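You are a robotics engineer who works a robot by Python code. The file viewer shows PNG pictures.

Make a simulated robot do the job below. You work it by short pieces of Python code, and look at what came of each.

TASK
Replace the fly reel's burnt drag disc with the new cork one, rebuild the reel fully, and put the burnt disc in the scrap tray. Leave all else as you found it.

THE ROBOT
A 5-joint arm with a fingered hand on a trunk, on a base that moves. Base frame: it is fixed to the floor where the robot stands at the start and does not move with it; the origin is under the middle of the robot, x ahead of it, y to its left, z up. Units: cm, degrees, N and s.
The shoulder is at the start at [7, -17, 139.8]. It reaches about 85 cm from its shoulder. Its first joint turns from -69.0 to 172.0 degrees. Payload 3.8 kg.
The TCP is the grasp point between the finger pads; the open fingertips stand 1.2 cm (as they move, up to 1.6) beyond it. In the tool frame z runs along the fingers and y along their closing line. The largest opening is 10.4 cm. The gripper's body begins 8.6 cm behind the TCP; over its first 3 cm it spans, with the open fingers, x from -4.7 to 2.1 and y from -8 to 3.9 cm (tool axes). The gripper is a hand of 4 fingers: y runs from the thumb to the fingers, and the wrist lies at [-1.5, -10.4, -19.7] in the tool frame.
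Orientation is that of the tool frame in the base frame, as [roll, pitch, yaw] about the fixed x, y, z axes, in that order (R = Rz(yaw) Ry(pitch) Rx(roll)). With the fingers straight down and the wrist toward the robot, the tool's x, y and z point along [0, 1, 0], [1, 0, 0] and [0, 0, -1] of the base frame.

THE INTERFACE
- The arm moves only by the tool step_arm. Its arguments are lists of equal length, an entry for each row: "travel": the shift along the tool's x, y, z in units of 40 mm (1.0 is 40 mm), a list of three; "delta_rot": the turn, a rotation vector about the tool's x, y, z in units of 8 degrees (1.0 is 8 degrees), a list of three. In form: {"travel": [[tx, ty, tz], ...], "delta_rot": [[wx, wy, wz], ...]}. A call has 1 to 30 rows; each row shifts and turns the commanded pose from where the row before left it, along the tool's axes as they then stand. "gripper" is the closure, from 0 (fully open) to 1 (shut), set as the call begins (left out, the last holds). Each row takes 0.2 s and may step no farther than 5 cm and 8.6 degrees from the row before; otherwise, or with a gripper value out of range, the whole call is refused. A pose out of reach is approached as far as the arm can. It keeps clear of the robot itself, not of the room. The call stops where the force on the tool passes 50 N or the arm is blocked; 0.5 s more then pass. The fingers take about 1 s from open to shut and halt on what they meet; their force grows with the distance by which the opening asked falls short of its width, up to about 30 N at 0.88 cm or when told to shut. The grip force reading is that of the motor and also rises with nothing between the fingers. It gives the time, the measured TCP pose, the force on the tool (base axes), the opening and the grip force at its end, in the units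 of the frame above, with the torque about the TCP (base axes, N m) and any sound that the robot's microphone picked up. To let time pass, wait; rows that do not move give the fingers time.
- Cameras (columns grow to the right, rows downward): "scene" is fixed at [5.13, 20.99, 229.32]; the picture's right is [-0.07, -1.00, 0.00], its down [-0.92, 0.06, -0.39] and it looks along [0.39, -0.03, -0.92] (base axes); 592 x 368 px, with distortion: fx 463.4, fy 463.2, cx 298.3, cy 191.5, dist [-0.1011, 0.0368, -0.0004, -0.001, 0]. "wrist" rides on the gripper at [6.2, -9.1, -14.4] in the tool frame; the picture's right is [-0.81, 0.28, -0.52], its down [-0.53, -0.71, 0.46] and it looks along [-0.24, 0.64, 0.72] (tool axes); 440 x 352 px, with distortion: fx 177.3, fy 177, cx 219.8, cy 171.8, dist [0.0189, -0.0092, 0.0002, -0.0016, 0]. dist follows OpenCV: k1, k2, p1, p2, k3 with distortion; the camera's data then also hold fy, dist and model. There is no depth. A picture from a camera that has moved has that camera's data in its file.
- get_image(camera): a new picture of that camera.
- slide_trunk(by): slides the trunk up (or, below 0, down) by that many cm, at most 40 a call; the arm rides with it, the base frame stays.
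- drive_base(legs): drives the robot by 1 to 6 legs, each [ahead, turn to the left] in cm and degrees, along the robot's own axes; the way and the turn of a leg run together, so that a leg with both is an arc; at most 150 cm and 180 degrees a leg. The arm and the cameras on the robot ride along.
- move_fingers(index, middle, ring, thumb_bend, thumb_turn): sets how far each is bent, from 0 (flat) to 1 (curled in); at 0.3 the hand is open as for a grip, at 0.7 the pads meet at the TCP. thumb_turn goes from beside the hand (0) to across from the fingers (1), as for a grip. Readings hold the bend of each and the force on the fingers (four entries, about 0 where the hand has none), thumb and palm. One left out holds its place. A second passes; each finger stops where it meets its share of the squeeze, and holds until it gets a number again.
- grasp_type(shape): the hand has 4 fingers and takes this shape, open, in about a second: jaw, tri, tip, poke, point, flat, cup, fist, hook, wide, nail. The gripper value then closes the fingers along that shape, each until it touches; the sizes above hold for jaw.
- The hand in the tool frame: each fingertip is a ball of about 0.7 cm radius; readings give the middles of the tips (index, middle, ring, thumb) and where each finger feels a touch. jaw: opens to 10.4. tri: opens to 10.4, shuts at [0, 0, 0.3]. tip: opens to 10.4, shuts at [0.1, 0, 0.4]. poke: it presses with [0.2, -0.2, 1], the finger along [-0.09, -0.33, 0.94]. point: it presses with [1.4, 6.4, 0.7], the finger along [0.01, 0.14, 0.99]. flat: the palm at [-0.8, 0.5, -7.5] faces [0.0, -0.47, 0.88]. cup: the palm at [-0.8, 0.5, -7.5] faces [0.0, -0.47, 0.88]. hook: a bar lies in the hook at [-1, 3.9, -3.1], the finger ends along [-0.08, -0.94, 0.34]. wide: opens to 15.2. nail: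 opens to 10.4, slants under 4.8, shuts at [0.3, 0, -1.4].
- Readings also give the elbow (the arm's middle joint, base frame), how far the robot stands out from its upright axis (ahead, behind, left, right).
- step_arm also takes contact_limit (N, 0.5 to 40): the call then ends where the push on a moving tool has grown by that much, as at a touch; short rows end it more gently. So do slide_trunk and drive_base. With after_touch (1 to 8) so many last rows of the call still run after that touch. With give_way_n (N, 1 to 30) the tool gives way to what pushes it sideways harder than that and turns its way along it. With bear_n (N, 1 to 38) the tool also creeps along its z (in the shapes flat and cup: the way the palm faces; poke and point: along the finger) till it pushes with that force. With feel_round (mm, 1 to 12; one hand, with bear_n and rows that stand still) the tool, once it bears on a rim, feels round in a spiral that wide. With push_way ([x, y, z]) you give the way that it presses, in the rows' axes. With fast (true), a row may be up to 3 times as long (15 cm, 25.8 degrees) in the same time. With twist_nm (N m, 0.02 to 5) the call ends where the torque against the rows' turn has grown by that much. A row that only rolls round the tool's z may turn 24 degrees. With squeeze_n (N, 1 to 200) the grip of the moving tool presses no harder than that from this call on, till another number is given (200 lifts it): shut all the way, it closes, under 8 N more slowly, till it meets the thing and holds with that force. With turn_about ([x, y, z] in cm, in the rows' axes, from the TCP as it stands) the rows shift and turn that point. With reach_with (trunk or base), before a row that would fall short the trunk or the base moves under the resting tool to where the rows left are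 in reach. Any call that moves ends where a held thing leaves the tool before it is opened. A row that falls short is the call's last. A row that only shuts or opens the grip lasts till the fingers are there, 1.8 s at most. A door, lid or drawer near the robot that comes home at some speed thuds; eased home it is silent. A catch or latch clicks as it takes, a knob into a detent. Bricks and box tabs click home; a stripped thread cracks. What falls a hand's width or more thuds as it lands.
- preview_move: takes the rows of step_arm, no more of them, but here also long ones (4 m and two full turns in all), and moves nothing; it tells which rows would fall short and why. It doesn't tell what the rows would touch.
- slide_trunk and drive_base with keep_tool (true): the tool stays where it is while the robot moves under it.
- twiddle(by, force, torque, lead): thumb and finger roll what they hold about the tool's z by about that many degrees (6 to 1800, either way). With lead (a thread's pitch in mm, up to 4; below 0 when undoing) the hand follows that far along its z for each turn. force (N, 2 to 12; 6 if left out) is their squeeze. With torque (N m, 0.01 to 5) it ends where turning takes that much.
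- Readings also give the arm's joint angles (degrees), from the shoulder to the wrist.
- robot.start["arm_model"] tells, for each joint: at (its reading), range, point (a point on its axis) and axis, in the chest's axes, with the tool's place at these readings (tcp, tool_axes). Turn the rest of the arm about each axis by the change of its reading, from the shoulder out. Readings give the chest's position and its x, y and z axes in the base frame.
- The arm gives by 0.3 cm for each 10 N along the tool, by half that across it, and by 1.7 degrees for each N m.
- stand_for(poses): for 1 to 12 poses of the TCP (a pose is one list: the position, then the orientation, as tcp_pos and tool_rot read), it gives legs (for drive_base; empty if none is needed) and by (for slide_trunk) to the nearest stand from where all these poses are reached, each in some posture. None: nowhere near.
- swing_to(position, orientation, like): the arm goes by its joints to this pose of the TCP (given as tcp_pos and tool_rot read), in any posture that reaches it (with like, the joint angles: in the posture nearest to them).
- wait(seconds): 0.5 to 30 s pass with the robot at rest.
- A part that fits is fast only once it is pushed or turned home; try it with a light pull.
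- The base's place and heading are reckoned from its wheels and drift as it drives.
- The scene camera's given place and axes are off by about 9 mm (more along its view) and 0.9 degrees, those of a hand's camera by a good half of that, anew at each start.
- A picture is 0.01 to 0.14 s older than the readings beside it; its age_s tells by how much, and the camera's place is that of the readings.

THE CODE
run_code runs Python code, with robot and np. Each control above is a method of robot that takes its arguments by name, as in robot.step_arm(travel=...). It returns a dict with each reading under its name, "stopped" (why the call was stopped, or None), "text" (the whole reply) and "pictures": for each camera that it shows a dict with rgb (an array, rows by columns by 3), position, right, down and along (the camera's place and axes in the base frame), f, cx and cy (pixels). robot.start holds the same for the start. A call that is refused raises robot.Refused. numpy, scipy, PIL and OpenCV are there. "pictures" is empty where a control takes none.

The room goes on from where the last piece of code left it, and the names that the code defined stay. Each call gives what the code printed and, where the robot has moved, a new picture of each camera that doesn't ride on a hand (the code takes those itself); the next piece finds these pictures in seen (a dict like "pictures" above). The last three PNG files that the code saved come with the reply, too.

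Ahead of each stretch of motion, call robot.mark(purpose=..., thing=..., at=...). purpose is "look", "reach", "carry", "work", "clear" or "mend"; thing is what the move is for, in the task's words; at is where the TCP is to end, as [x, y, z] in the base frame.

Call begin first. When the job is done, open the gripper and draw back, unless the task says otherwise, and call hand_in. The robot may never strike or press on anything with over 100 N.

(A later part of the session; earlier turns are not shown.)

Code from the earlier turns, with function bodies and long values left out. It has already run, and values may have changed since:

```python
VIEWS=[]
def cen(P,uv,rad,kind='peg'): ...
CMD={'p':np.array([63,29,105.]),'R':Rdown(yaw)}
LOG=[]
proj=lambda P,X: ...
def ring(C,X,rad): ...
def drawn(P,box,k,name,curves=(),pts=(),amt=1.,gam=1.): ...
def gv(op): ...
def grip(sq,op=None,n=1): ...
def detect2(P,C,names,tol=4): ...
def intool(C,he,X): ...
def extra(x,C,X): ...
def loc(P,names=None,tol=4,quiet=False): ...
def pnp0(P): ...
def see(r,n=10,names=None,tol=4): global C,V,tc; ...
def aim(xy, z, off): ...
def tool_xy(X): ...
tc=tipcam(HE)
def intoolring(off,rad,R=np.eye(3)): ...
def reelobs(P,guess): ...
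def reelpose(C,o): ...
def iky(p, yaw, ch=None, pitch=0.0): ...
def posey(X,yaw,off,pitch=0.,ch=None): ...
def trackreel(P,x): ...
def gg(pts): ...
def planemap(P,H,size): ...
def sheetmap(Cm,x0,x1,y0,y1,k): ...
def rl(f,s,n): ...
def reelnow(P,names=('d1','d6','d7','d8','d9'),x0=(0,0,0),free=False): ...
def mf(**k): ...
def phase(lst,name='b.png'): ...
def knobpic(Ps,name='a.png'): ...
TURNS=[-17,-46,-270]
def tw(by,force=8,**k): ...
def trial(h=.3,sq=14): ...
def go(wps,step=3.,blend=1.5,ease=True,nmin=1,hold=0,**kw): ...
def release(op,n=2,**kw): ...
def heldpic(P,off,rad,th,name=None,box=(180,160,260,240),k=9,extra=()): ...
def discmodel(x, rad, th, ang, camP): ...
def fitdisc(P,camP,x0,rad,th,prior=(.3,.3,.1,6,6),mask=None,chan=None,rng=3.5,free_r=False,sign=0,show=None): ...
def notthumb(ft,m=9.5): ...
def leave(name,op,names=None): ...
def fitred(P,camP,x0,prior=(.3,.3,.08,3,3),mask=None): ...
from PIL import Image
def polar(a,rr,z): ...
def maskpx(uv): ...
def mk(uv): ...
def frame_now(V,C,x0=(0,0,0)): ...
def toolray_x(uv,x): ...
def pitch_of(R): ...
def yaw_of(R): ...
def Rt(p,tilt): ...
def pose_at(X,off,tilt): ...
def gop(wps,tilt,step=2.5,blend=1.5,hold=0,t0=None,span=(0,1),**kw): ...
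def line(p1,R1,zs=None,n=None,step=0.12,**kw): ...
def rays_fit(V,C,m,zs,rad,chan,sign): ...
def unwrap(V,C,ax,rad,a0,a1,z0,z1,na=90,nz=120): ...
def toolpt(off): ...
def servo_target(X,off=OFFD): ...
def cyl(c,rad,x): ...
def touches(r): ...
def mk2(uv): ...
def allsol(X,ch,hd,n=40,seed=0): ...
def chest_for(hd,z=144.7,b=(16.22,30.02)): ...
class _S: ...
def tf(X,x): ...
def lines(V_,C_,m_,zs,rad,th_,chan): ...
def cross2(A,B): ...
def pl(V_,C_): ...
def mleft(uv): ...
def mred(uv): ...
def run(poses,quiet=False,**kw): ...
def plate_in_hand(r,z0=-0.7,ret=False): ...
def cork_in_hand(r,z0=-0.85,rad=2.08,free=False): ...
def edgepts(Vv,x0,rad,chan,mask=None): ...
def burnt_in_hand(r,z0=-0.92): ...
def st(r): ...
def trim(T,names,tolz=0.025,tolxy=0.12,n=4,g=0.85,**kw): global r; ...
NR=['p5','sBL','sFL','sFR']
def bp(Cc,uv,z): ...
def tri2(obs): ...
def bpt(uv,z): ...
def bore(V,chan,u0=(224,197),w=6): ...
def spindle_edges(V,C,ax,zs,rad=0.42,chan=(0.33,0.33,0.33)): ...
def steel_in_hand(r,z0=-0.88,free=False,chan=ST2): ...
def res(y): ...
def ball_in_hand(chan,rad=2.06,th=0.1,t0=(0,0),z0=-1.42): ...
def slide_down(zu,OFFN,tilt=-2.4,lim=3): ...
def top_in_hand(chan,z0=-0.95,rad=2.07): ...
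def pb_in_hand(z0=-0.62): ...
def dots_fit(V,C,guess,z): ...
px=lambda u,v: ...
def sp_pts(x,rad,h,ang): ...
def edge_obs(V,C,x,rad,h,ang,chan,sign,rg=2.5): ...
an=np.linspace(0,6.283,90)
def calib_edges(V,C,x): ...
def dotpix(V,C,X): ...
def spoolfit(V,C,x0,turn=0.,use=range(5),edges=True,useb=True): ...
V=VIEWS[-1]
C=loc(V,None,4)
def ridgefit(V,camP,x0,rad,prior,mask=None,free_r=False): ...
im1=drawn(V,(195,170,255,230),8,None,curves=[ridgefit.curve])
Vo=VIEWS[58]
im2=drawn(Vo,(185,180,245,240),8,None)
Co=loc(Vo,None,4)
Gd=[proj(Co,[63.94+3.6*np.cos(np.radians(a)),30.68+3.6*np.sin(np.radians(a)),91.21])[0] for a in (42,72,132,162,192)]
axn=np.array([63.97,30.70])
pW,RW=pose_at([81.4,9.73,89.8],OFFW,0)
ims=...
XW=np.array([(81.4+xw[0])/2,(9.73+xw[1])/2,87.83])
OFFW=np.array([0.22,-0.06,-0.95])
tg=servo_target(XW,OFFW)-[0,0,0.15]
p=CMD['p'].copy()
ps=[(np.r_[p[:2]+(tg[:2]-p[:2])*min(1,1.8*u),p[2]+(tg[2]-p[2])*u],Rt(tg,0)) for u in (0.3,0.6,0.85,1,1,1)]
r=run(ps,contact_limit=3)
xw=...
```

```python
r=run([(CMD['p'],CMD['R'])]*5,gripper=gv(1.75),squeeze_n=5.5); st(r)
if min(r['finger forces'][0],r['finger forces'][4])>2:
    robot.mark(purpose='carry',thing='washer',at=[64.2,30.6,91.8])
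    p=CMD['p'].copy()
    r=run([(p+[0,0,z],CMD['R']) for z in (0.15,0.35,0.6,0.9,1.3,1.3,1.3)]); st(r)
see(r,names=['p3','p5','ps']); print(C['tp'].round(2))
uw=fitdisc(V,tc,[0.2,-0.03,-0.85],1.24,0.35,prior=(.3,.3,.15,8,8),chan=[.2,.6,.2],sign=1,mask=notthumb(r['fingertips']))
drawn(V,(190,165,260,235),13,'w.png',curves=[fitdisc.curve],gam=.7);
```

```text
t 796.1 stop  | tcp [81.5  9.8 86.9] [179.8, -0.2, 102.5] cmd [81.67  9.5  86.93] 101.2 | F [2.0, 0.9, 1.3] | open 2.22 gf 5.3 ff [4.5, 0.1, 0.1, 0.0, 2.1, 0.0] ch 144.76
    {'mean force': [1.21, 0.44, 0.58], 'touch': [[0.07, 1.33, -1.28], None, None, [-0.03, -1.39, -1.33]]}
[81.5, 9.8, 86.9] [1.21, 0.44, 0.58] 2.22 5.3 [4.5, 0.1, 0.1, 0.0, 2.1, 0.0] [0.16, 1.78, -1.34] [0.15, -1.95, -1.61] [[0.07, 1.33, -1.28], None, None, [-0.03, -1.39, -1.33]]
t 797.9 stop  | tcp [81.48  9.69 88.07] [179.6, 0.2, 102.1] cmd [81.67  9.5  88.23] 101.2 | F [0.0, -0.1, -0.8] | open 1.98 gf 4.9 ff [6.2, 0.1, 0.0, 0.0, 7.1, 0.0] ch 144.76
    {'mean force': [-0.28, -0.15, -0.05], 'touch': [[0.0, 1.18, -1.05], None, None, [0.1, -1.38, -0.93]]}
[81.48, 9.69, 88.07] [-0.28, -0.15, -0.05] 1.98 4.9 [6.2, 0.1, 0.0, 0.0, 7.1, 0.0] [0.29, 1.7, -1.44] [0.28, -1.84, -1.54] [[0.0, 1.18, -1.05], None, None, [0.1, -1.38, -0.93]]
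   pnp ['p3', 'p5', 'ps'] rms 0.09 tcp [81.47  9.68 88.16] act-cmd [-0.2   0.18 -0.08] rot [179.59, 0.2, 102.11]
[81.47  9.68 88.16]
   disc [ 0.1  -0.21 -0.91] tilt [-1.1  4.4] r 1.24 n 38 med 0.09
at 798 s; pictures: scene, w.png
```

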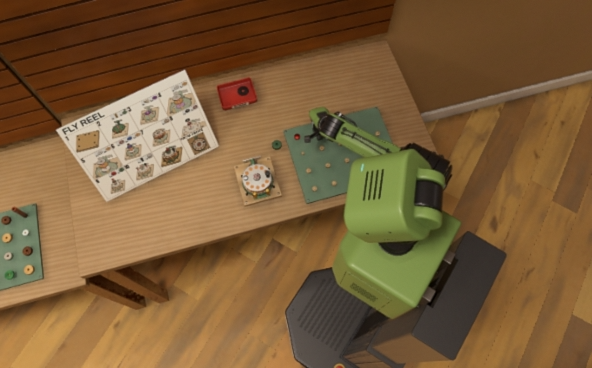

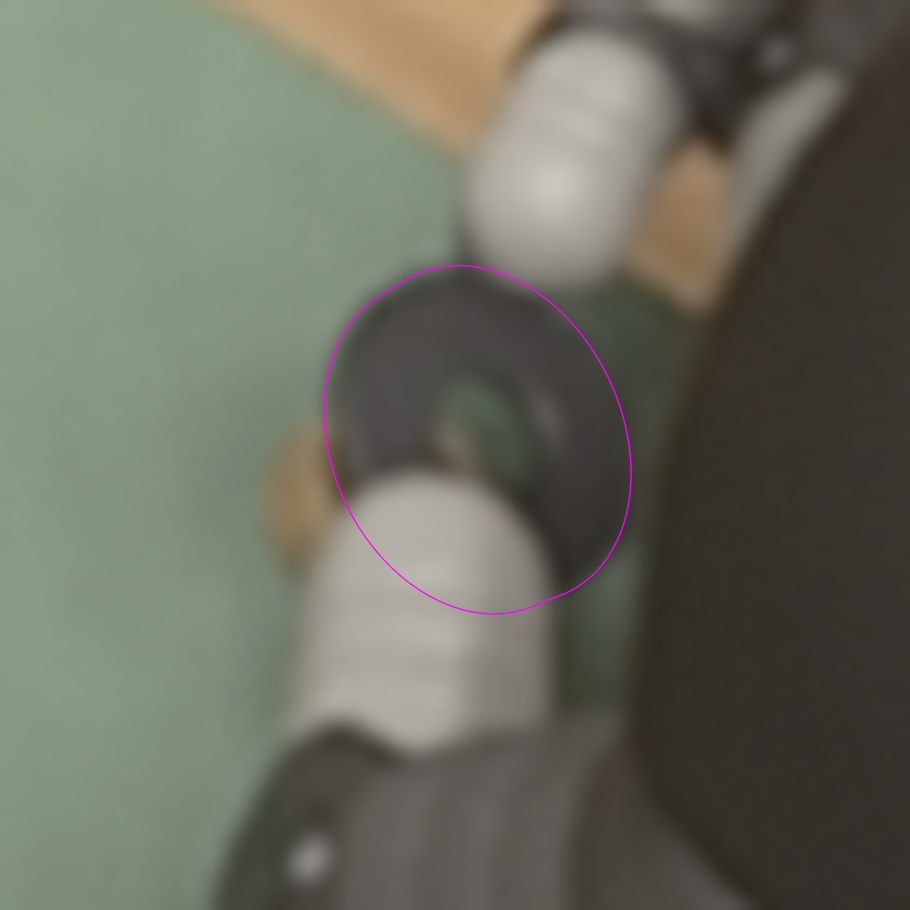

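```python
OFFW=np.array([0.04,-0.1,-0.75])
pH,RH=pose_at([axn[0],axn[1],94.7],OFFW,-1); print(pH.round(2),yaw_of(RH))
pH=pH+[0.3,0.2,-0.1]
p=CMD['p'].copy()
r=gop([p+[-0.4,0.5,2.5],[75,17,95.6],[66.3,28.2,96.0],pH+[0,0,0.9],pH],-1,step=1.8,blend=1.2,hold=2); st(r)
see(r,n=16,names=NR); print(C['tp'].round(2))
uw=fitdisc(V,tc,OFFW,1.24,0.35,prior=(.3,.3,.02,10,10),chan=[.33,.33,.33],sign=1,mask=notthumb(r['fingertips']),free_r=True)
print('under',toolpt(uw[:3]).round(2))
Gd=[proj(C,[axn[0]+3.6*np.cos(np.radians(a)),axn[1]+3.6*np.sin(np.radians(a)),91.21])[0] for a in (62.5,122.5,152.5,182.5,212.5)]
c,a=dots_fit(V,C,Gd,91.25)
drawn(V,(190,165,260,235),13,'w.png',curves=[fitdisc.curve,ring(C,[*axn,92.58],.7),proj(tc,discmodel(uw,.42,0,an,tc)[0]),ring(C,[*axn,94.0],.3)],gam=.8);
```

```text
[64.05 30.76 93.95] 142.54413681800102
t 803.0 stop  | tcp [64.   30.74 93.9 ] [179.9, -0.8, 143.3] cmd [64.35 30.96 93.85] 142.3 | F [-0.3, -0.2, -0.7] | open 1.95 gf 4.6 ff [7.6, 0.0, 0.0, 0.0, 8.7, 0.0] ch 144.76
    {'mean force': [-0.36, -0.01, -0.15], 'touch': [[0.02, 1.2, -1.01], None, None, [0.03, -1.3, -0.92]]}
[64.0, 30.74, 93.9] [-0.36, -0.01, -0.15] 1.95 4.6 [7.6, 0.0, 0.0, 0.0, 8.7, 0.0] [0.29, 1.7, -1.44] [0.29, -1.84, -1.46] [[0.02, 1.2, -1.01], None, None, [0.03, -1.3, -0.92]]
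   pnp ['p5', 'sFL', 'sFR'] rms 0.02 tcp [64.01 30.73 93.82] act-cmd [-0.34 -0.23 -0.03] rot [179.76, -0.85, 143.39]
[64.01 30.73 93.82]
   disc [-0.04 -0.09 -0.75] tilt [-2.5  7.3] r 1.27 n 48 med 0.07
under [64.   30.63 94.57]
centre [63.97 30.69  3.6 ] res 0.01 angles [ 62. 122. 152. 182. 212.]
at 803 s; pictures: scene, w.png
```

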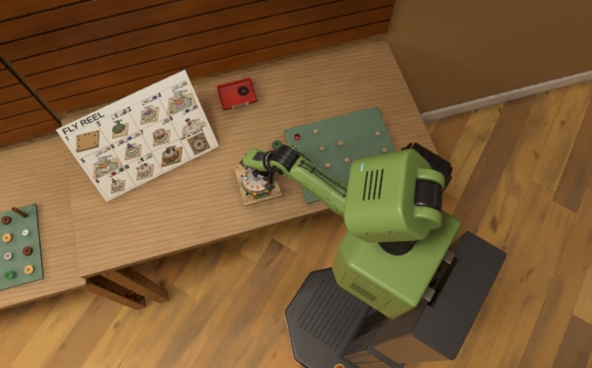

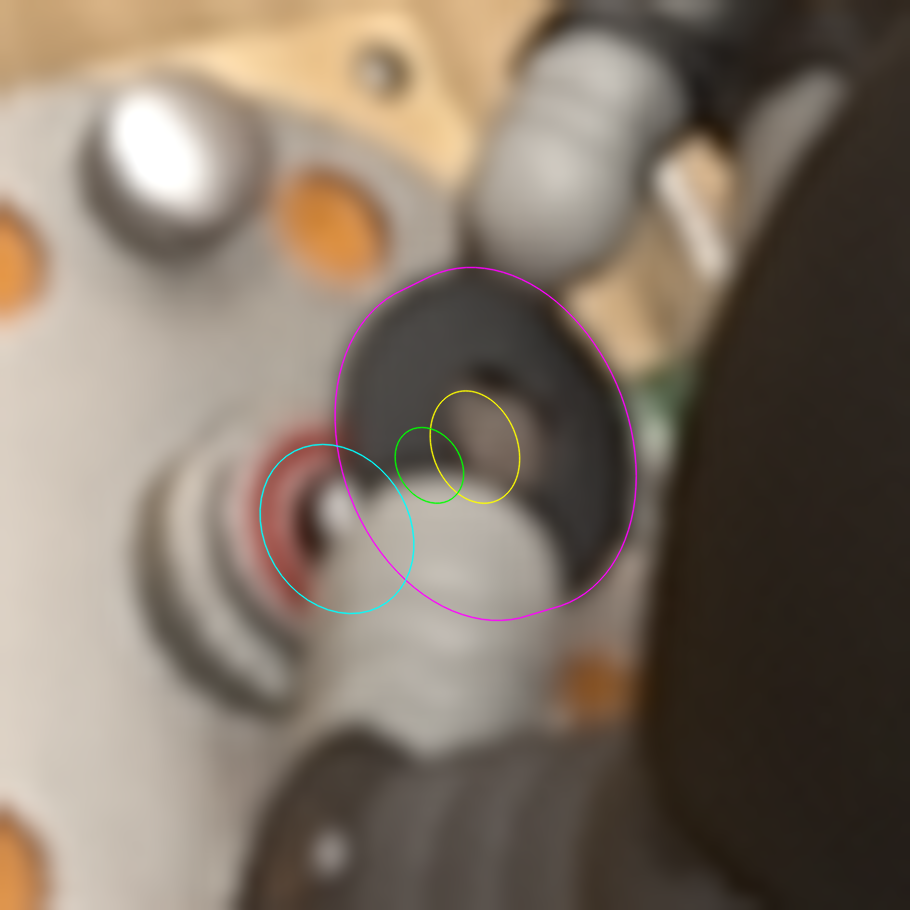

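```python
OFFW=uw[:3].copy()
tg=servo_target([axn[0]-0.02,axn[1]+0.03,94.57],OFFW); R1=Rt(tg,2); tg=tg+(CMD['R']-R1)@OFFW; p=CMD['p'].copy(); print((tg-p).round(2))
q=np.r_[tg[:2],p[2]]
r=run([(p+(q-p)*.5,Rt(tg,.5))]+[(q+[0,0,-z],R1) for z in (0.05,0.15,0.3,0.45,0.6,0.75,0.9,1.0,1.0)],contact_limit=2.5); st(r)
see(r,n=16,names=NR); print(C['tp'].round(2))
uw=fitdisc(V,tc,OFFW,1.26,0.35,prior=(.3,.3,.02,10,10),chan=[.33,.33,.33],sign=1,mask=notthumb(r['fingertips']))
print('under',toolpt(uw[:3]).round(2))
drawn(V,(190,165,260,235),13,'w.png',curves=[fitdisc.curve,ring(C,[*axn,92.58],.7),proj(tc,discmodel(uw,.42,0,an,tc)[0]),ring(C,[*axn,94.0],.3)],gam=.8);
```

```text
[-0.02  0.08 -0.  ]
t 805.2 stop  | tcp [63.86 30.86 92.78] [179.7, 2.0, 147.6] cmd [64.33 31.04 92.85] 147.0 | F [-0.2, 0.0, 0.1] | open 1.91 gf 4.9 ff [7.6, 0.0, 0.1, 0.0, 8.5, 0.0] ch 144.76
    {'touch': [[-0.01, 1.28, -1.05], None, None, [0.09, -1.32, -1.04]]}
[63.86, 30.86, 92.78] [-0.2, 0.0, 0.1] 1.91 4.9 [7.6, 0.0, 0.1, 0.0, 8.5, 0.0] [0.34, 1.73, -1.27] [0.29, -1.84, -1.46] [[-0.01, 1.28, -1.05], None, None, [0.09, -1.32, -1.04]]
   pnp ['sFL', 'sFR'] rms 0.03 tcp [63.94 30.9  92.78] act-cmd [-0.39 -0.15 -0.07] rot [179.56, 2.02, 147.79]
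[63.94 30.9  92.78]
   disc [-0.04 -0.1  -0.75] tilt [-3.1  7. ] r 1.26 n 46 med 0.10
under [63.9  30.8  93.53]
at 805 s; pictures: scene, w.png
```

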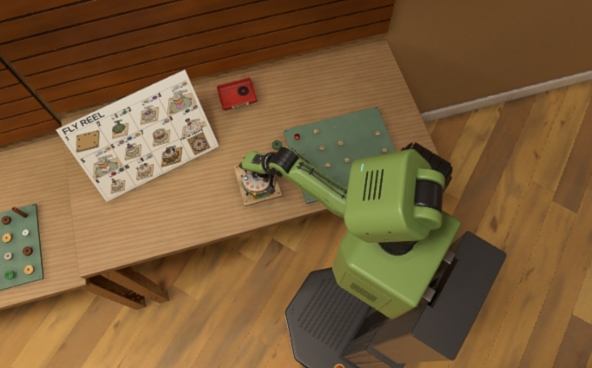

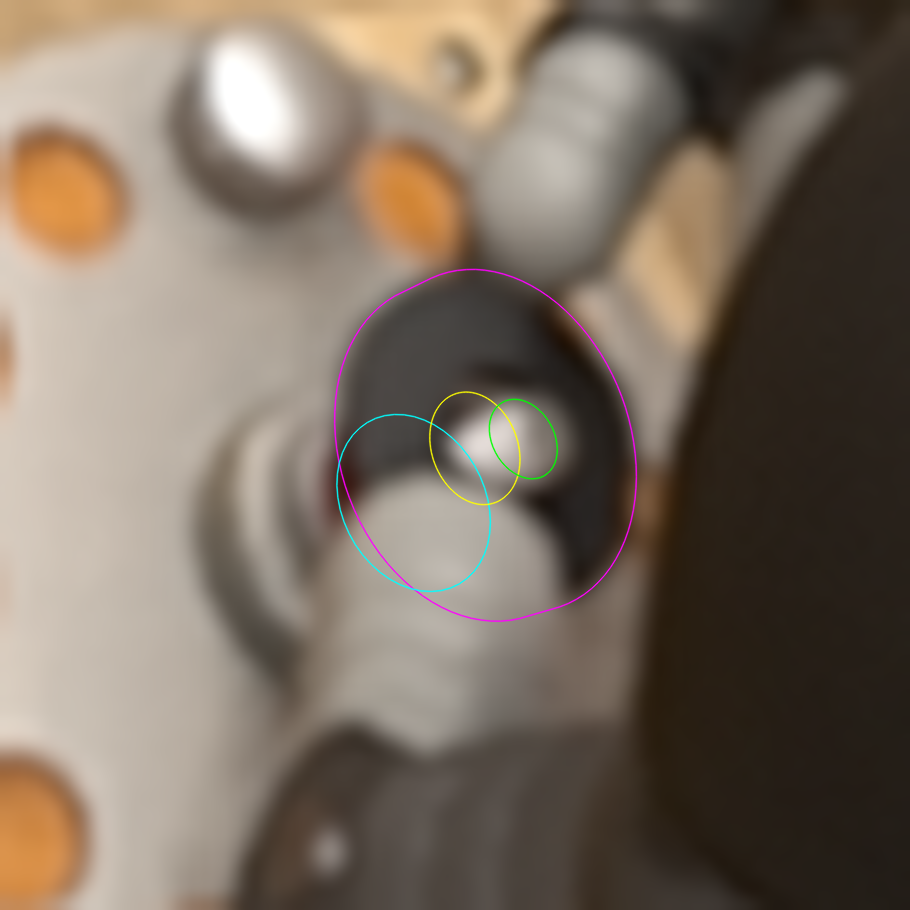

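```python
q=CMD['p']+[0.05,-0.08,0]
r=run([(q+[0,0,-z],CMD['R']) for z in (0.15,0.3,0.44,0.56,0.68,0.8,0.9,0.9,0.9)],contact_limit=2.5); st(r)
see(r,n=16,names=NR); print(C['tp'].round(2))
uw=fitdisc(V,tc,OFFW,1.26,0.35,prior=(.3,.3,.02,10,10),chan=[.33,.33,.33],sign=1,mask=notthumb(r['fingertips']))
print('under',toolpt(uw[:3]).round(2))
drawn(V,(190,165,260,235),13,'w.png',curves=[fitdisc.curve,ring(C,[*axn,92.95],1.25),ring(C,[*axn,94.0],.3)],gam=.8);
```

```text
t 807.4 stop  | tcp [63.86 30.69 92.03] [179.7, 2.1, 147.7] cmd [64.38 30.96 91.95] 147.0 | F [0.6, -0.3, 0.2] | open 1.9 gf 4.3 ff [7.5, 0.0, 0.0, 0.0, 8.6, 0.1] ch 144.76
    {'mean force': [0.17, -0.04, 0.48], 'touch': [[-0.05, 1.31, -0.99], None, None, [0.14, -1.32, -1.03]]}
[63.86, 30.69, 92.03] [0.17, -0.04, 0.48] 1.9 4.3 [7.5, 0.0, 0.0, 0.0, 8.6, 0.1] [0.25, 1.71, -1.27] [0.36, -1.85, -1.54] [[-0.05, 1.31, -0.99], None, None, [0.14, -1.32, -1.03]]
   pnp ['sFL', 'sFR'] rms 0.04 tcp [63.96 30.79 92.03] act-cmd [-0.42 -0.18  0.08] rot [179.66, 1.99, 147.82]
[63.96 30.79 92.03]
   disc [ 0.   -0.15 -0.75] tilt [-13.9   3.3] r 1.26 n 39 med 0.19
under [63.86 30.67 92.78]
at 807 s; pictures: scene, w.png
```

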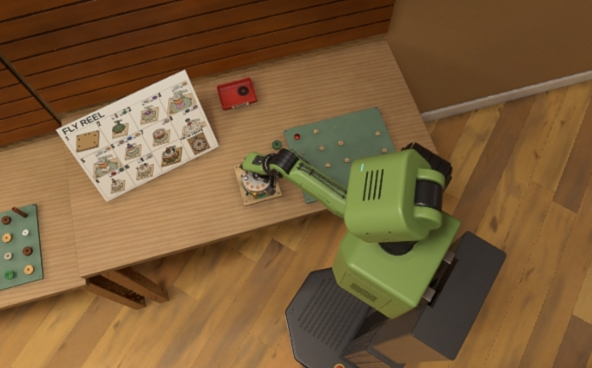

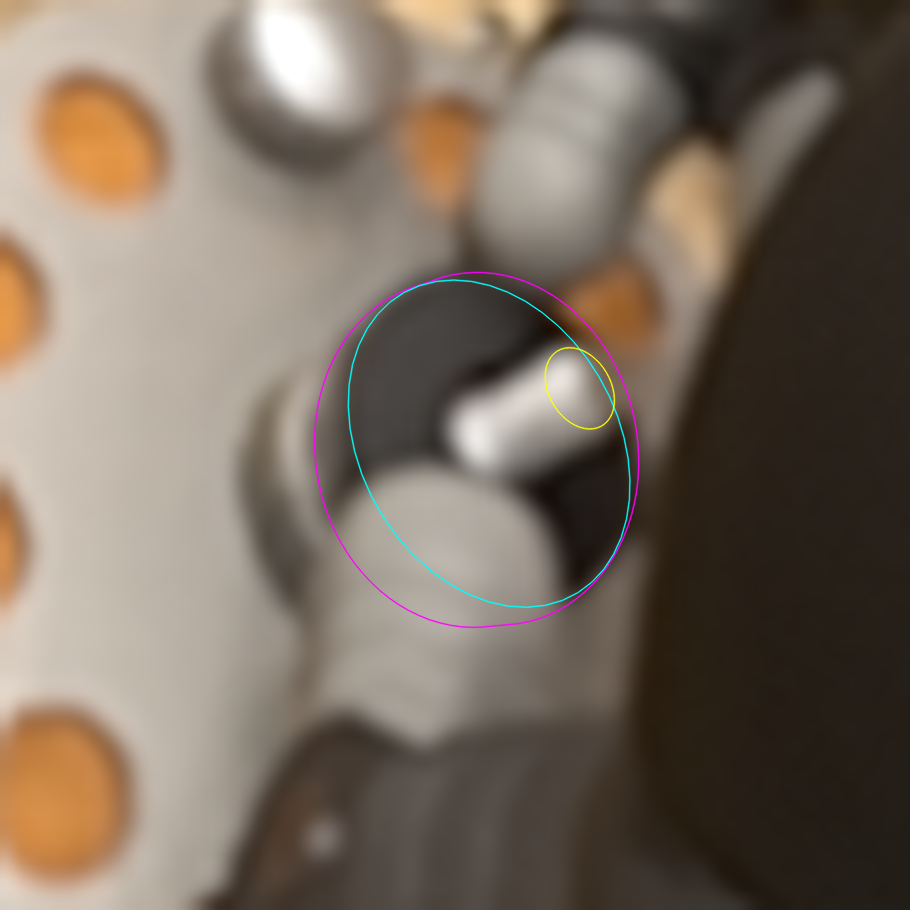

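```python
r=run([(CMD['p']+[0,0,-0.1],CMD['R'])],quiet=True)
robot.mark(purpose='clear',thing='washer',at=[64.0,30.8,96.5])
r=release(3.7,n=3); st(r)
see(r,n=16,names=NR); print(C['tp'].round(2))
Gd=[proj(C,[axn[0]+3.6*np.cos(np.radians(a)),axn[1]+3.6*np.sin(np.radians(a)),91.21])[0] for a in (62.5,122.5,152.5,182.5,212.5)]
c,a=dots_fit(V,C,Gd,91.25)
xw=fitdisc(V,C,[c[0],c[1],92.6],1.26,0.35,prior=(.3,.3,.01,10,10),chan=[.33,.33,.33],sign=1,mask=notthumb(r['fingertips']),rng=2)
cv1=fitdisc.curve
im1=drawn(V,(195,170,255,230),8,None,curves=[cv1],gam=.8)
Vo=VIEWS[52]; Co=loc(Vo,None,4)
Gd=[proj(Co,[63.94+3.6*np.cos(np.radians(a)),30.68+3.6*np.sin(np.radians(a)),91.21])[0] for a in (50,80,139,169,199)]
co,a=dots_fit(Vo,Co,Gd,91.25)
xo=fitdisc(Vo,Co,[co[0],co[1],92.6],1.26,0.35,prior=(.3,.3,.01,10,10),chan=[.33,.33,.33],sign=1,mask=notthumb(Vo['r']['fingertips']),rng=2)
im2=drawn(Vo,(185,175,245,235),8,None,curves=[fitdisc.curve],gam=.8)
Image.fromarray(np.hstack([im1,im2])).save('w.png')
for i,(t,p,R,q) in enumerate(LOG):
    if 120<t<258:
        print(i,t,p.round(2),'%.1f %.1f'%(pitch_of(R),yaw_of(R)),q['shape'],q['opening'],q['gripper_force'],q['finger forces'][0],q['finger forces'][4],q['fingertips'][0],q['fingertips'][3],q.get('touch'),q.get('mean force'),q['torque'][2])
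print(TURNS)
```

```text
[63.88, 30.86, 91.73] [-0.13, 0.04, -0.07] 3.71 0.1 [0.0, 0.1, 0.1, 0.0, 0.1, 0.0] [0.1, 2.57, -1.38] [0.16, -2.58, -1.5] None
   pnp ['sFL', 'sFR'] rms 0.04 tcp [63.94 30.78 91.94] act-cmd [-0.44 -0.18  0.09] rot [179.55, 2.09, 147.86]
[63.94 30.78 91.94]
centre [63.97 30.68  3.61] res 0.0 angles [ 63. 122. 152. 182. 212.]
   disc [63.92 30.62 92.6 ] tilt [ 5.3 -2.6] r 1.26 n 55 med 0.18
   pnp ['p3', 'p5', 'p8', 'ps', 'sBL'] rms 0.08 tcp [64.11 30.26 93.64] act-cmd [-0.27 -0.7   1.79] rot [179.85, -0.16, 111.61]
centre [63.97 30.55  3.62] res 0.01 angles [ 50.  80. 140. 170. 200.]
   disc [63.93 30.57 92.6 ] tilt [ 0.8 -3.9] r 1.26 n 60 med 0.09
41 125.0 [63.95 30.97 94.01] 0.2 112.2 tip 2.84 29.8 25.8 25.3 [0.08, 2.14, 0.41] [0.03, -2.15, 0.34] [[-0.01, 1.68, 0.39], None, None, [0.17, -1.65, 0.37]] None 0.06
42 127.2 [63.87 31.06 94.01] 12.6 130.0 tip 2.43 30.4 26.4 26.9 [-0.01, 2.18, 0.4] [0.5, -1.96, 0.35] [[-0.01, 1.67, 0.39], None, None, [0.38, -1.49, 0.26]] None -0.2
43 129.2 [63.83 31.09 94.01] 21.3 140.0 tip 2.43 30.2 27.1 28.4 [-0.01, 2.18, 0.4] [0.04, -1.98, 0.2] [[0.04, 1.65, 0.37], None, None, [-0.03, -1.55, 0.24]] [-0.74, -0.55, -0.01] -0.2
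44 131.2 [63.83 31.09 94.01] 21.3 140.0 tip 4.41 0.1 0.1 0.1 [-0.02, 2.72, 0.4] [-0.09, -3.02, 0.23] None [-0.36, -0.13, -0.58] 0.03
45 132.6 [63.91 31.03 94.01] 0.1 112.2 tip 4.41 0.1 0.1 0.0 [-0.02, 2.72, 0.4] [-0.09, -3.02, 0.23] None None 0.02
46 134.1 [63.91 31.03 94.01] 0.1 112.2 tip 3.05 13.9 12.4 11.4 [-0.13, 2.16, 0.42] [0.05, -2.24, 0.3] [[0.16, 1.78, 0.43], None, None, [-0.1, -1.72, 0.16]] [0.46, 0.05, 0.0] -0.04
47 135.7 [63.91 31.03 94.41] 0.0 112.1 tip 2.98 14.2 12.0 11.2 [-0.13, 2.16, 0.42] [0.05, -2.24, 0.3] [[0.11, 1.84, 0.39], None, None, [-0.13, -1.69, 0.31]] [0.59, 0.28, -4.7] -0.03
48 136.6 [63.91 31.03 94.01] 0.0 112.0 tip 2.97 14.2 13.4 12.5 [-0.13, 2.16, 0.42] [-0.05, -2.06, 0.32] [[0.15, 1.84, 0.43], None, None, [-0.07, -1.53, 0.27]] None -0.08
49 189.1 [63.91 31.03 94.09] 0.0 112.0 tip 3.13 14.1 11.4 11.4 [0.04, 2.3, 0.46] [-0.05, -2.1, 0.28] [[-0.11, 1.74, 0.42], None, None, [0.12, -1.57, 0.35]] [0.09, 0.17, -0.06] 0.04
50 190.2 [63.91 31.03 94.39] 0.0 112.0 tip 2.92 14.0 11.5 11.2 [0.04, 2.3, 0.46] [-0.05, -2.1, 0.28] [[-0.12, 1.77, 0.4], None, None, [0.06, -1.62, 0.31]] [1.03, 0.09, -3.03] 0.0
51 190.6 [63.91 31.03 94.29] 0.0 112.0 tip 2.92 14.0 11.4 11.5 [0.04, 2.3, 0.46] [-0.05, -2.1, 0.28] [[-0.13, 1.71, 0.36], None, None, [0.24, -1.58, 0.35]] None -0.01
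52 214.3 [63.91 31.03 94.29] 0.0 112.0 tip 3.01 14.4 13.6 12.1 [-0.04, 2.16, 0.36] [0.11, -2.12, 0.33] [[0.07, 1.76, 0.39], None, None, [0.02, -1.47, 0.27]] [0.55, 0.63, -0.02] -0.02
53 215.6 [63.91 31.03 94.59] 0.0 112.0 tip 2.94 14.3 12.4 12.5 [-0.04, 2.16, 0.36] [0.0, -2.1, 0.32] [[-0.05, 1.86, 0.39], None, None, [-0.11, -1.6, 0.31]] [0.33, 0.25, -3.99] -0.01
54 237.4 [63.91 31.03 94.59] 0.0 112.0 tip 3.07 13.9 11.7 11.7 [0.08, 2.3, 0.32] [-0.03, -2.07, 0.37] [[-0.1, 1.83, 0.48], None, None, [0.27, -1.56, 0.26]] [0.04, -0.13, -0.13] 0.02
55 238.6 [63.91 31.03 94.94] 0.0 112.0 tip 3.06 14.0 11.5 11.7 [-0.02, 2.29, 0.39] [-0.03, -2.07, 0.37] [[-0.08, 1.95, 0.43], None, None, [0.19, -1.59, 0.27]] [0.3, -0.22, -0.37] -0.01
56 240.1 [63.99 31.   96.6 ] 0.0 112.2 tip 3.07 13.9 11.7 11.8 [-0.02, 2.29, 0.39] [-0.03, -2.07, 0.37] [[-0.14, 1.73, 0.39], None, None, [0.12, -1.57, 0.32]] None -0.02
57 242.9 [77.5 24.  88.4] 0.0 95.8 tip 3.07 13.5 11.6 11.5 [0.01, 2.14, 0.47] [-0.03, -2.07, 0.37] [[-0.09, 1.82, 0.46], None, None, [0.11, -1.68, 0.28]] None -0.01
58 246.4 [77.5  24.   87.33] 0.0 96.0 tip 3.06 14.0 12.8 11.7 [0.01, 2.14, 0.47] [-0.07, -2.06, 0.28] [[-0.02, 1.95, 0.36], None, None, [0.08, -1.66, 0.21]] None -0.02
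59 247.9 [77.5  24.   87.33] 0.0 96.0 tip 5.03 14.1 0.4 0.1 [-0.04, 3.39, 0.38] [0.03, -2.94, 0.2] [[0.31, 3.62, 1.14], None, None, None] [-0.27, 0.05, 0.56] 0.01
60 248.6 [77.48 24.09 87.36] -0.1 96.2 tip 4.77 0.1 0.2 0.0 [0.03, 3.12, 0.42] [-0.05, -3.33, 0.32] None None 0.0
61 256.5 [63.95 30.83 96.6 ] 0.0 112.0 nail 9.46 0.0 0.0 0.0 [-0.03, 5.48, 0.27] [0.09, -5.99, 0.06] None None -0.03
[-17, -46, -270, -350.0, -361.0, -357.0]
at 810 s; pictures: scene, w.png
```

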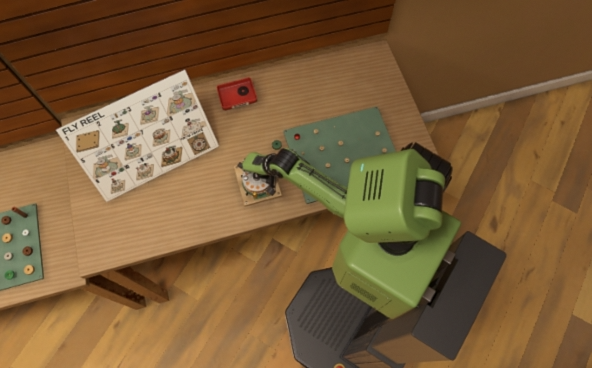

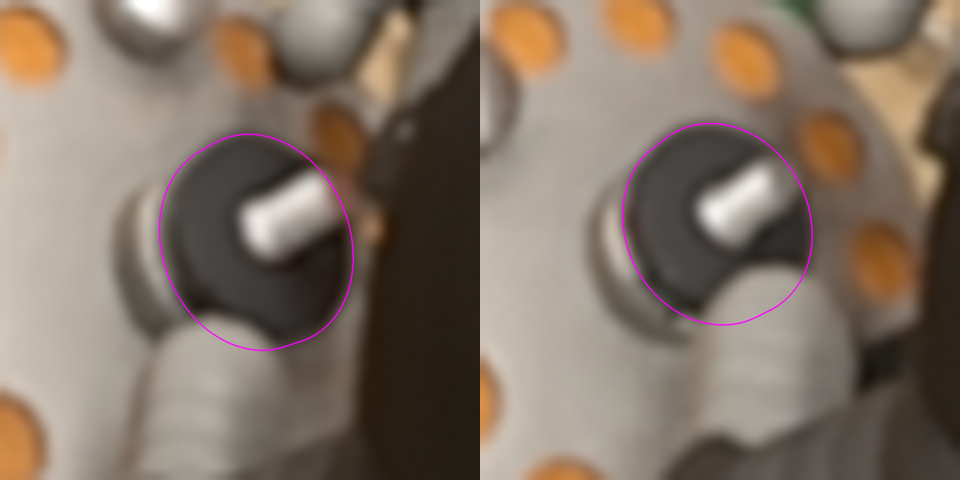

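```python
axn=np.array([63.96,30.69])
robot.mark(purpose='reach',thing='drag knob',at=[77.5,23.55,87.3])
pK=np.array([77.5,23.55,91.3])+[0.3,0.1,0]
p=CMD['p'].copy()
r=gop([p+[0,0,1.6],p+[0.05,0,3.9],[70,27.5,95.8],[77,24,93.3],pK],0,step=2.2,blend=1.4,span=(0.2,0.9)); st(r)
r=robot.grasp_type(shape='tip'); st(r)
see(r,n=12,names=None); print(C['tp'].round(2))
ims=[drawn(V,(170,170,290,290),4,None,curves=[ring(C,[77.5,23.55,87.3],1.7)],gam=.8)]+[drawn(VIEWS[i],(160,150,280,270),4,None,gam=.8) for i in (47,48,49)]
Image.fromarray(np.vstack([np.hstack(ims[:2]),np.hstack(ims[2:])])).save('w.png')
```

```text
t 812.3 stop  | tcp [77.62 23.57 91.42] [179.9, 0.2, 121.1] cmd [77.8  23.65 91.3 ] 120.0 | F [0.2, 0.3, 0.2] | open 3.71 gf 0.1 ff [0.1, 0.1, 0.0, 0.0, 0.0, 0.0] ch 144.76
[77.62, 23.57, 91.42] [0.2, 0.3, 0.2] 3.71 0.1 [0.1, 0.1, 0.0, 0.0, 0.0, 0.0] [0.1, 2.57, -1.38] [0.16, -2.58, -1.5] None
[77.39, 23.49, 91.36] [0.4, -0.4, 0.0] 9.74 0.1 [0.0, 0.0, 0.1, 0.0, 0.1, 0.1] [0.0, 5.72, 0.33] [0.1, -5.76, 0.21] None
   pnp ['p5', 'sBL'] rms 0.01 tcp [77.43 23.64 91.45] act-cmd [-0.37 -0.01  0.15] rot [179.63, 0.1, 121.07]
[77.43 23.64 91.45]
at 813 s; pictures: scene, w.png
```

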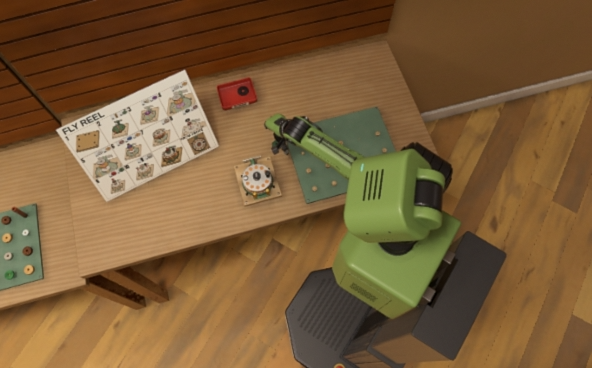

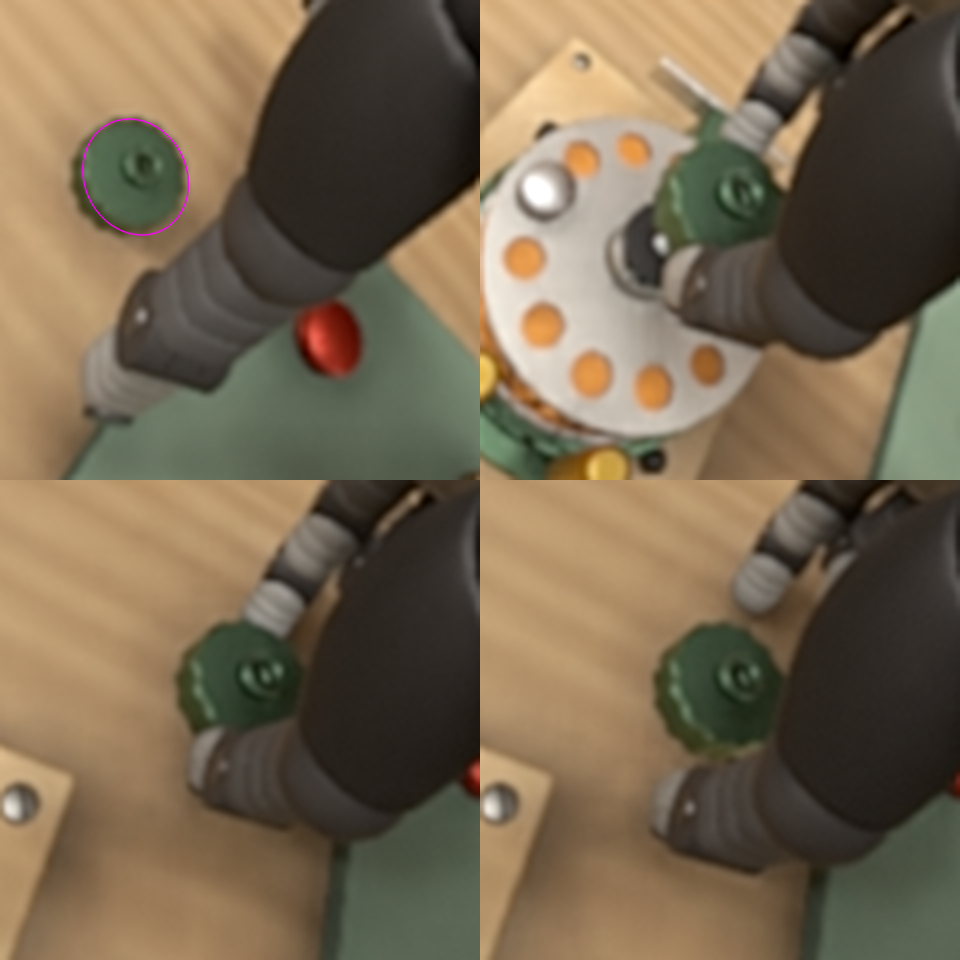

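```python
KC=[1,0,-.5]
xk=fitdisc(V,C,[77.5,23.55,86.1],1.72,1.2,prior=(.3,.3,.005,.2,.2),chan=KC,sign=1,free_r=True); RK=fitdisc.r
uvh=cen(V,np.array([170+143/4,170+165/4]),2.2,'dark'); print([bp(C,uvh,z).round(2) for z in (87.5,87.7,87.9)])
OFFK=np.array([0.04,0.07,1.27])
tg=servo_target(xk[:3],OFFK); p=CMD['p'].copy(); print((tg-p).round(2))
ps=[(np.r_[p[:2]+(tg[:2]-p[:2])*min(1,1.8*u),p[2]+(tg[2]-p[2])*u],Rt(tg,0)) for u in (0.1,0.25,0.45,0.65,0.82,0.94,1,1,1)]
r=run(ps,contact_limit=3,gripper=gv(4.6),squeeze_n=200); st(r)
see(r,names=None); print(C['tp'].round(2),tool_xy(xk[:3]))
xk2=fitdisc(V,C,xk[:3],RK,1.2,prior=(.3,.3,.005,.2,.2),chan=KC,sign=1,mask=lambda uv:(uv[:,0]<228)&(uv[:,1]<213)); print(tool_xy(xk2[:3]))
drawn(V,(170,150,270,250),9,'w.png',curves=[fitdisc.curve],gam=.8);
```

```text
disc [77.61 23.66 86.1 ] tilt [-0.  0.] r 1.59 n 90 med 0.18
[array([77.75, 23.71, 87.5 ]), array([77.62, 23.71, 87.7 ]), array([77.49, 23.72, 87.9 ])]
[ 0.13 -0.04 -4.08]
t 815.8 stop  | tcp [77.53 23.84 87.13] [179.6, -0.2, 122.5] cmd [77.93 23.61 87.22] 121.5 | F [0.0, -0.2, 2.5] | open 4.46 gf 0.0 ff [0.0, 0.0, 0.1, 0.0, 1.9, 0.0] ch 144.77
    {'mean force': [-0.04, 0.38, 1.16], 'touch': [None, None, None, [0.28, -3.46, 1.21]]}
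[77.53, 23.84, 87.13] [-0.04, 0.38, 1.16] 4.46 0.0 [0.0, 0.0, 0.1, 0.0, 1.9, 0.0] [0.01, 3.02, 0.39] [0.04, -3.07, 0.35] [None, None, None, [0.28, -3.46, 1.21]]
   pnp ['p5', 'sBL'] rms 0.01 tcp [77.61 23.81 87.25] act-cmd [-0.33  0.21  0.04] rot [179.65, -0.12, 122.45]
[77.61 23.81 87.25] [-0.13 -0.09  1.15]
   disc [77.62 23.69 86.1 ] tilt [0. 0.] r 1.59 n 34 med 0.18
[-0.11 -0.05  1.15]
at 816 s; pictures: scene, w.png
```

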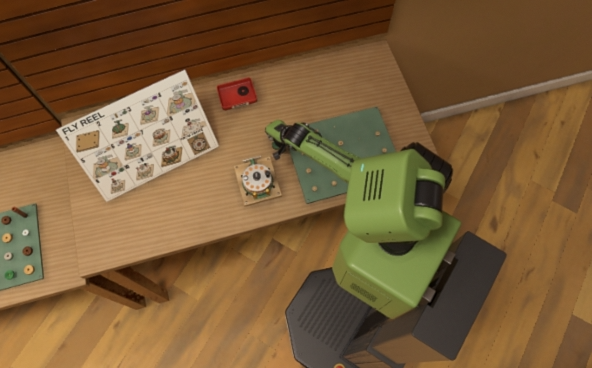

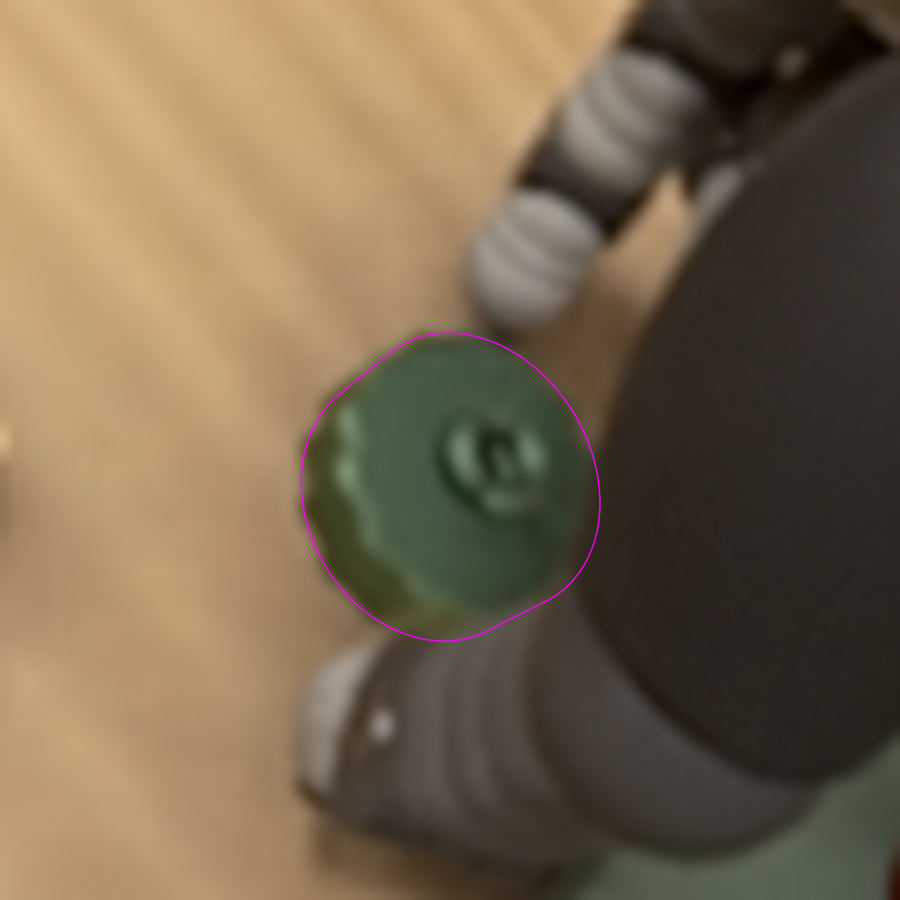

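```python
d=-(0.13*CMD['R'][:,0]+0.07*CMD['R'][:,1])+[0,0,0.14]
r=run([(CMD['p']+d,CMD['R'])]*2,quiet=True)
r=grip(12,n=1); st(r)
see(r,names=None); print(C['tp'].round(2))
xk2=fitdisc(V,C,xk[:3],RK,1.2,prior=(.3,.3,.005,.2,.2),chan=KC,sign=1,mask=lambda uv:(uv[:,0]<222)&(uv[:,1]<207)); print(tool_xy(xk2[:3]))
VK0=V
drawn(V,(170,150,270,250),9,'w.png',curves=[fitdisc.curve],gam=.8);
```

```text
t 817.7 stop  | tcp [77.67 23.54 87.32] [179.7, 0.0, 122.5] cmd [77.94 23.46 87.36] 121.5 | F [0.8, 0.6, 0.1] | open 3.16 gf 12.3 ff [9.6, 0.1, 0.0, 0.0, 9.5, 0.0] ch 144.76
    {'mean force': [-0.12, 0.23, -0.04], 'touch': [[0.19, 1.73, 0.4], None, None, [-0.1, -1.67, 0.33]]}
   tips [[0.16, 2.07, 0.36], [-0.98, -0.46, -5.23], [-2.5, -0.74, -6.04], [0.02, -2.28, 0.36]]
[77.67, 23.54, 87.32] [-0.12, 0.23, -0.04] 3.16 12.3 [9.6, 0.1, 0.0, 0.0, 9.5, 0.0] [0.16, 2.07, 0.36] [0.02, -2.28, 0.36] [[0.19, 1.73, 0.4], None, None, [-0.1, -1.67, 0.33]]
   pnp ['p5', 'sBL'] rms 0.01 tcp [77.61 23.58 87.3 ] act-cmd [-0.33  0.12 -0.06] rot [179.58, -0.1, 122.37]
[77.61 23.58 87.3 ]
   disc [77.56 23.62 86.1 ] tilt [-0.  0.] r 1.59 n 29 med 0.19
[ 0.06 -0.03  1.2 ]
at 818 s; pictures: scene, w.png
```

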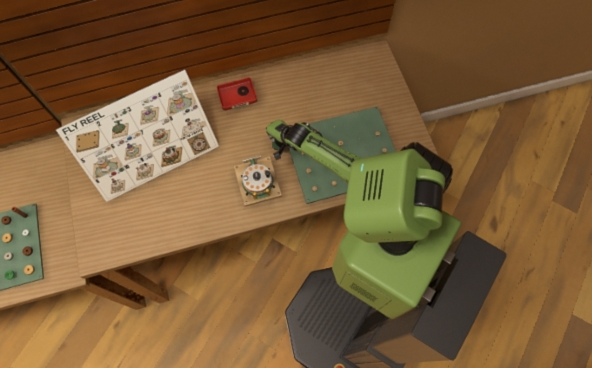

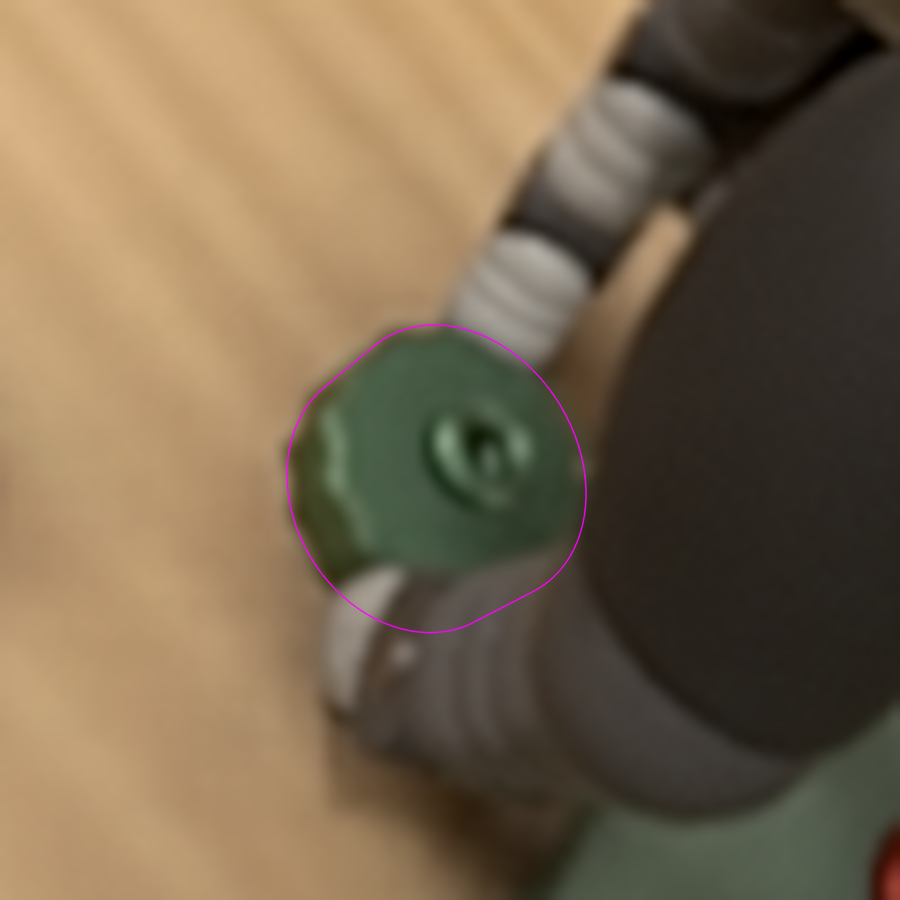

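```python
robot.mark(purpose='carry',thing='drag knob',at=[64.0,30.7,94.55])
OFFK=np.array([0.06,-0.03,1.2])
pH,RH=pose_at([axn[0],axn[1],94.65],OFFK,0); print(pH.round(2),yaw_of(RH))
pH=pH+[0.36,0.18,0]
p=CMD['p'].copy()
r=gop([p+[0,0,2.0],[75.5,24.6,94.5],[70,27.6,97.2],pH+[0.8,-0.4,1.2],pH+[0,0,0.6],pH],0,step=1.8,blend=1.2,hold=2); st(r)
see(r,n=16,names=NR); print(C['tp'].round(2),'under',toolpt(OFFK).round(2))
Gd=[proj(C,[axn[0]+3.6*np.cos(np.radians(a)),axn[1]+3.6*np.sin(np.radians(a)),91.21])[0] for a in (62.5,122.5,152.5,182.5,212.5)]
c,a=dots_fit(V,C,Gd,91.25)
cvk=proj(tc,discmodel(np.r_[OFFK,0,0],RK,1.2,an,tc)[0])
ims=[drawn(Vv,(190,170,255,235),7,None,curves=[cvk],gam=.8) for Vv in (VK0,V)]
Image.fromarray(np.hstack(ims)).save('w.png')
for i in range(30,48):
    Vv=VIEWS[i]; print(i,Vv['r']['time'],Vv['tcp'].round(2),Vv['r']['shape'],Vv['r']['opening'])
```

```text
[64.03 30.68 95.85] 144.0422612754377
t 821.5 stop  | tcp [64.04 30.68 95.75] [179.7, 0.0, 144.7] cmd [64.39 30.86 95.85] 143.7 | F [0.1, 1.3, 0.5] | open 3.16 gf 12.4 ff [9.4, 0.0, 0.0, 0.1, 9.4, 0.0] ch 144.76
    {'mean force': [-0.03, -0.49, -0.03], 'touch': [[0.22, 1.66, 0.48], None, None, [-0.05, -1.7, 0.3]]}
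[64.04, 30.68, 95.75] [-0.03, -0.49, -0.03] 3.16 12.4 [9.4, 0.0, 0.0, 0.1, 9.4, 0.0] [0.16, 2.07, 0.36] [0.16, -2.33, 0.31] [[0.22, 1.66, 0.48], None, None, [-0.05, -1.7, 0.3]]
   pnp ['p5', 'sFL', 'sFR'] rms 0.04 tcp [64.01 30.73 95.74] act-cmd [-0.38 -0.13 -0.11] rot [179.71, -0.01, 144.78]
[64.01 30.73 95.74] under [63.95 30.74 94.54]
centre [64.06 30.67  3.68] res 0.02 angles [ 66. 123. 152. 182. 211.]
30 99.8 [64.1  31.07 92.51] fingers 2.93
31 103.4 [64.07 30.79 92.82] fingers 2.93
32 105.4 [64.17 30.82 92.82] fingers 2.89
33 108.5 [64.1  31.14 92.92] nail 4.88
34 110.3 [63.85 31.37 94.04] tip 9.18
35 124.0 [63.86 31.35 94.05] tip 3.76
36 127.2 [63.73 31.11 93.92] tip 2.43
37 129.2 [63.7  31.17 94.  ] tip 2.43
38 132.6 [63.82 31.08 94.01] tip 4.41
39 135.7 [63.63 31.22 94.3 ] tip 2.98
40 141.5 [63.69 31.06 94.03] tip 4.06
41 144.7 [63.79 31.15 94.09] tip 2.94
42 163.3 [63.78 31.16 94.09] tip 3.73
43 187.8 [63.78 31.15 94.09] tip 3.87
44 213.0 [63.59 31.24 94.23] tip 3.79
45 236.1 [63.7  31.02 94.45] tip 3.94
46 238.6 [63.73 31.21 94.85] tip 3.06
47 240.1 [63.77 31.12 96.57] tip 3.07
at 822 s; pictures: scene, w.png
```

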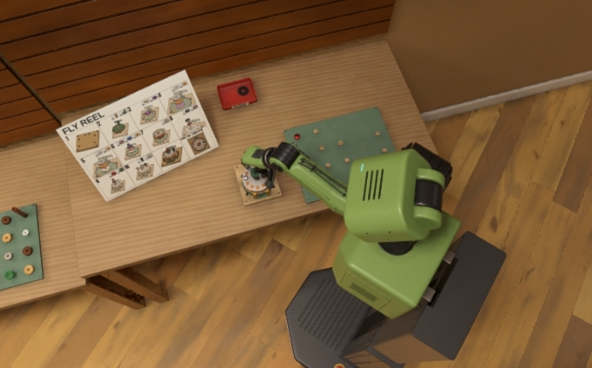

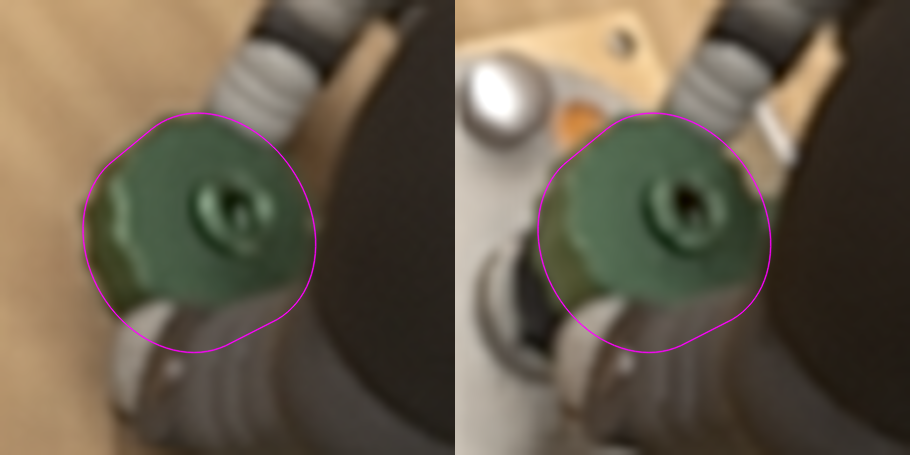

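```python
q=CMD['p']+[0.0,-0.03,0]
r=run([(q+[0,0,-z],CMD['R']) for z in np.r_[np.arange(0.15,1.55,0.13),1.55,1.55]],contact_limit=3); st(r)
see(r,n=16,names=NR); print(C['tp'].round(2),'under',toolpt(OFFK).round(2))
Gd=[proj(C,[axn[0]+3.6*np.cos(np.radians(a)),axn[1]+3.6*np.sin(np.radians(a)),91.21])[0] for a in (122.5,152.5,182.5,212.5)]
c,a=dots_fit(V,C,Gd,91.25)
ims=[drawn(Vv,(190,170,255,235),7,None,curves=[cvk],gam=.8) for Vv in (VIEWS[-2],V)]
Image.fromarray(np.hstack(ims)).save('w.png')
```

```text
t 824.4 stop stopped in row 12: the force on the tool changed by as much as was ask | tcp [64.02 30.61 94.7 ] [179.6, 0.0, 144.6] cmd [64.39 30.83 94.7 ] 143.7 | F [-0.4, 0.3, 0.7] | open 3.12 gf 12.3 ff [10.2, 0.1, 0.0, 0.1, 9.6, 0.1] ch 144.76
    {'touch': [[0.21, 1.73, 0.39], None, None, [0.03, -1.72, 0.22]]}
[64.02, 30.61, 94.7] [-0.4, 0.3, 0.7] 3.12 12.3 [10.2, 0.1, 0.0, 0.1, 9.6, 0.1] [0.16, 2.07, 0.36] [0.18, -2.18, 0.24] [[0.21, 1.73, 0.39], None, None, [0.03, -1.72, 0.22]]
   pnp ['p5', 'sFL', 'sFR'] rms 0.02 tcp [63.97 30.6  94.6 ] act-cmd [-0.42 -0.23 -0.1 ] rot [179.58, 0.09, 144.67]
[63.97 30.6  94.6 ] under [63.91 30.62 93.4 ]
centre [63.89 30.62  3.64] res 0.0 angles [122. 152. 182. 211.]
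at 824 s; pictures: scene, w.png
```

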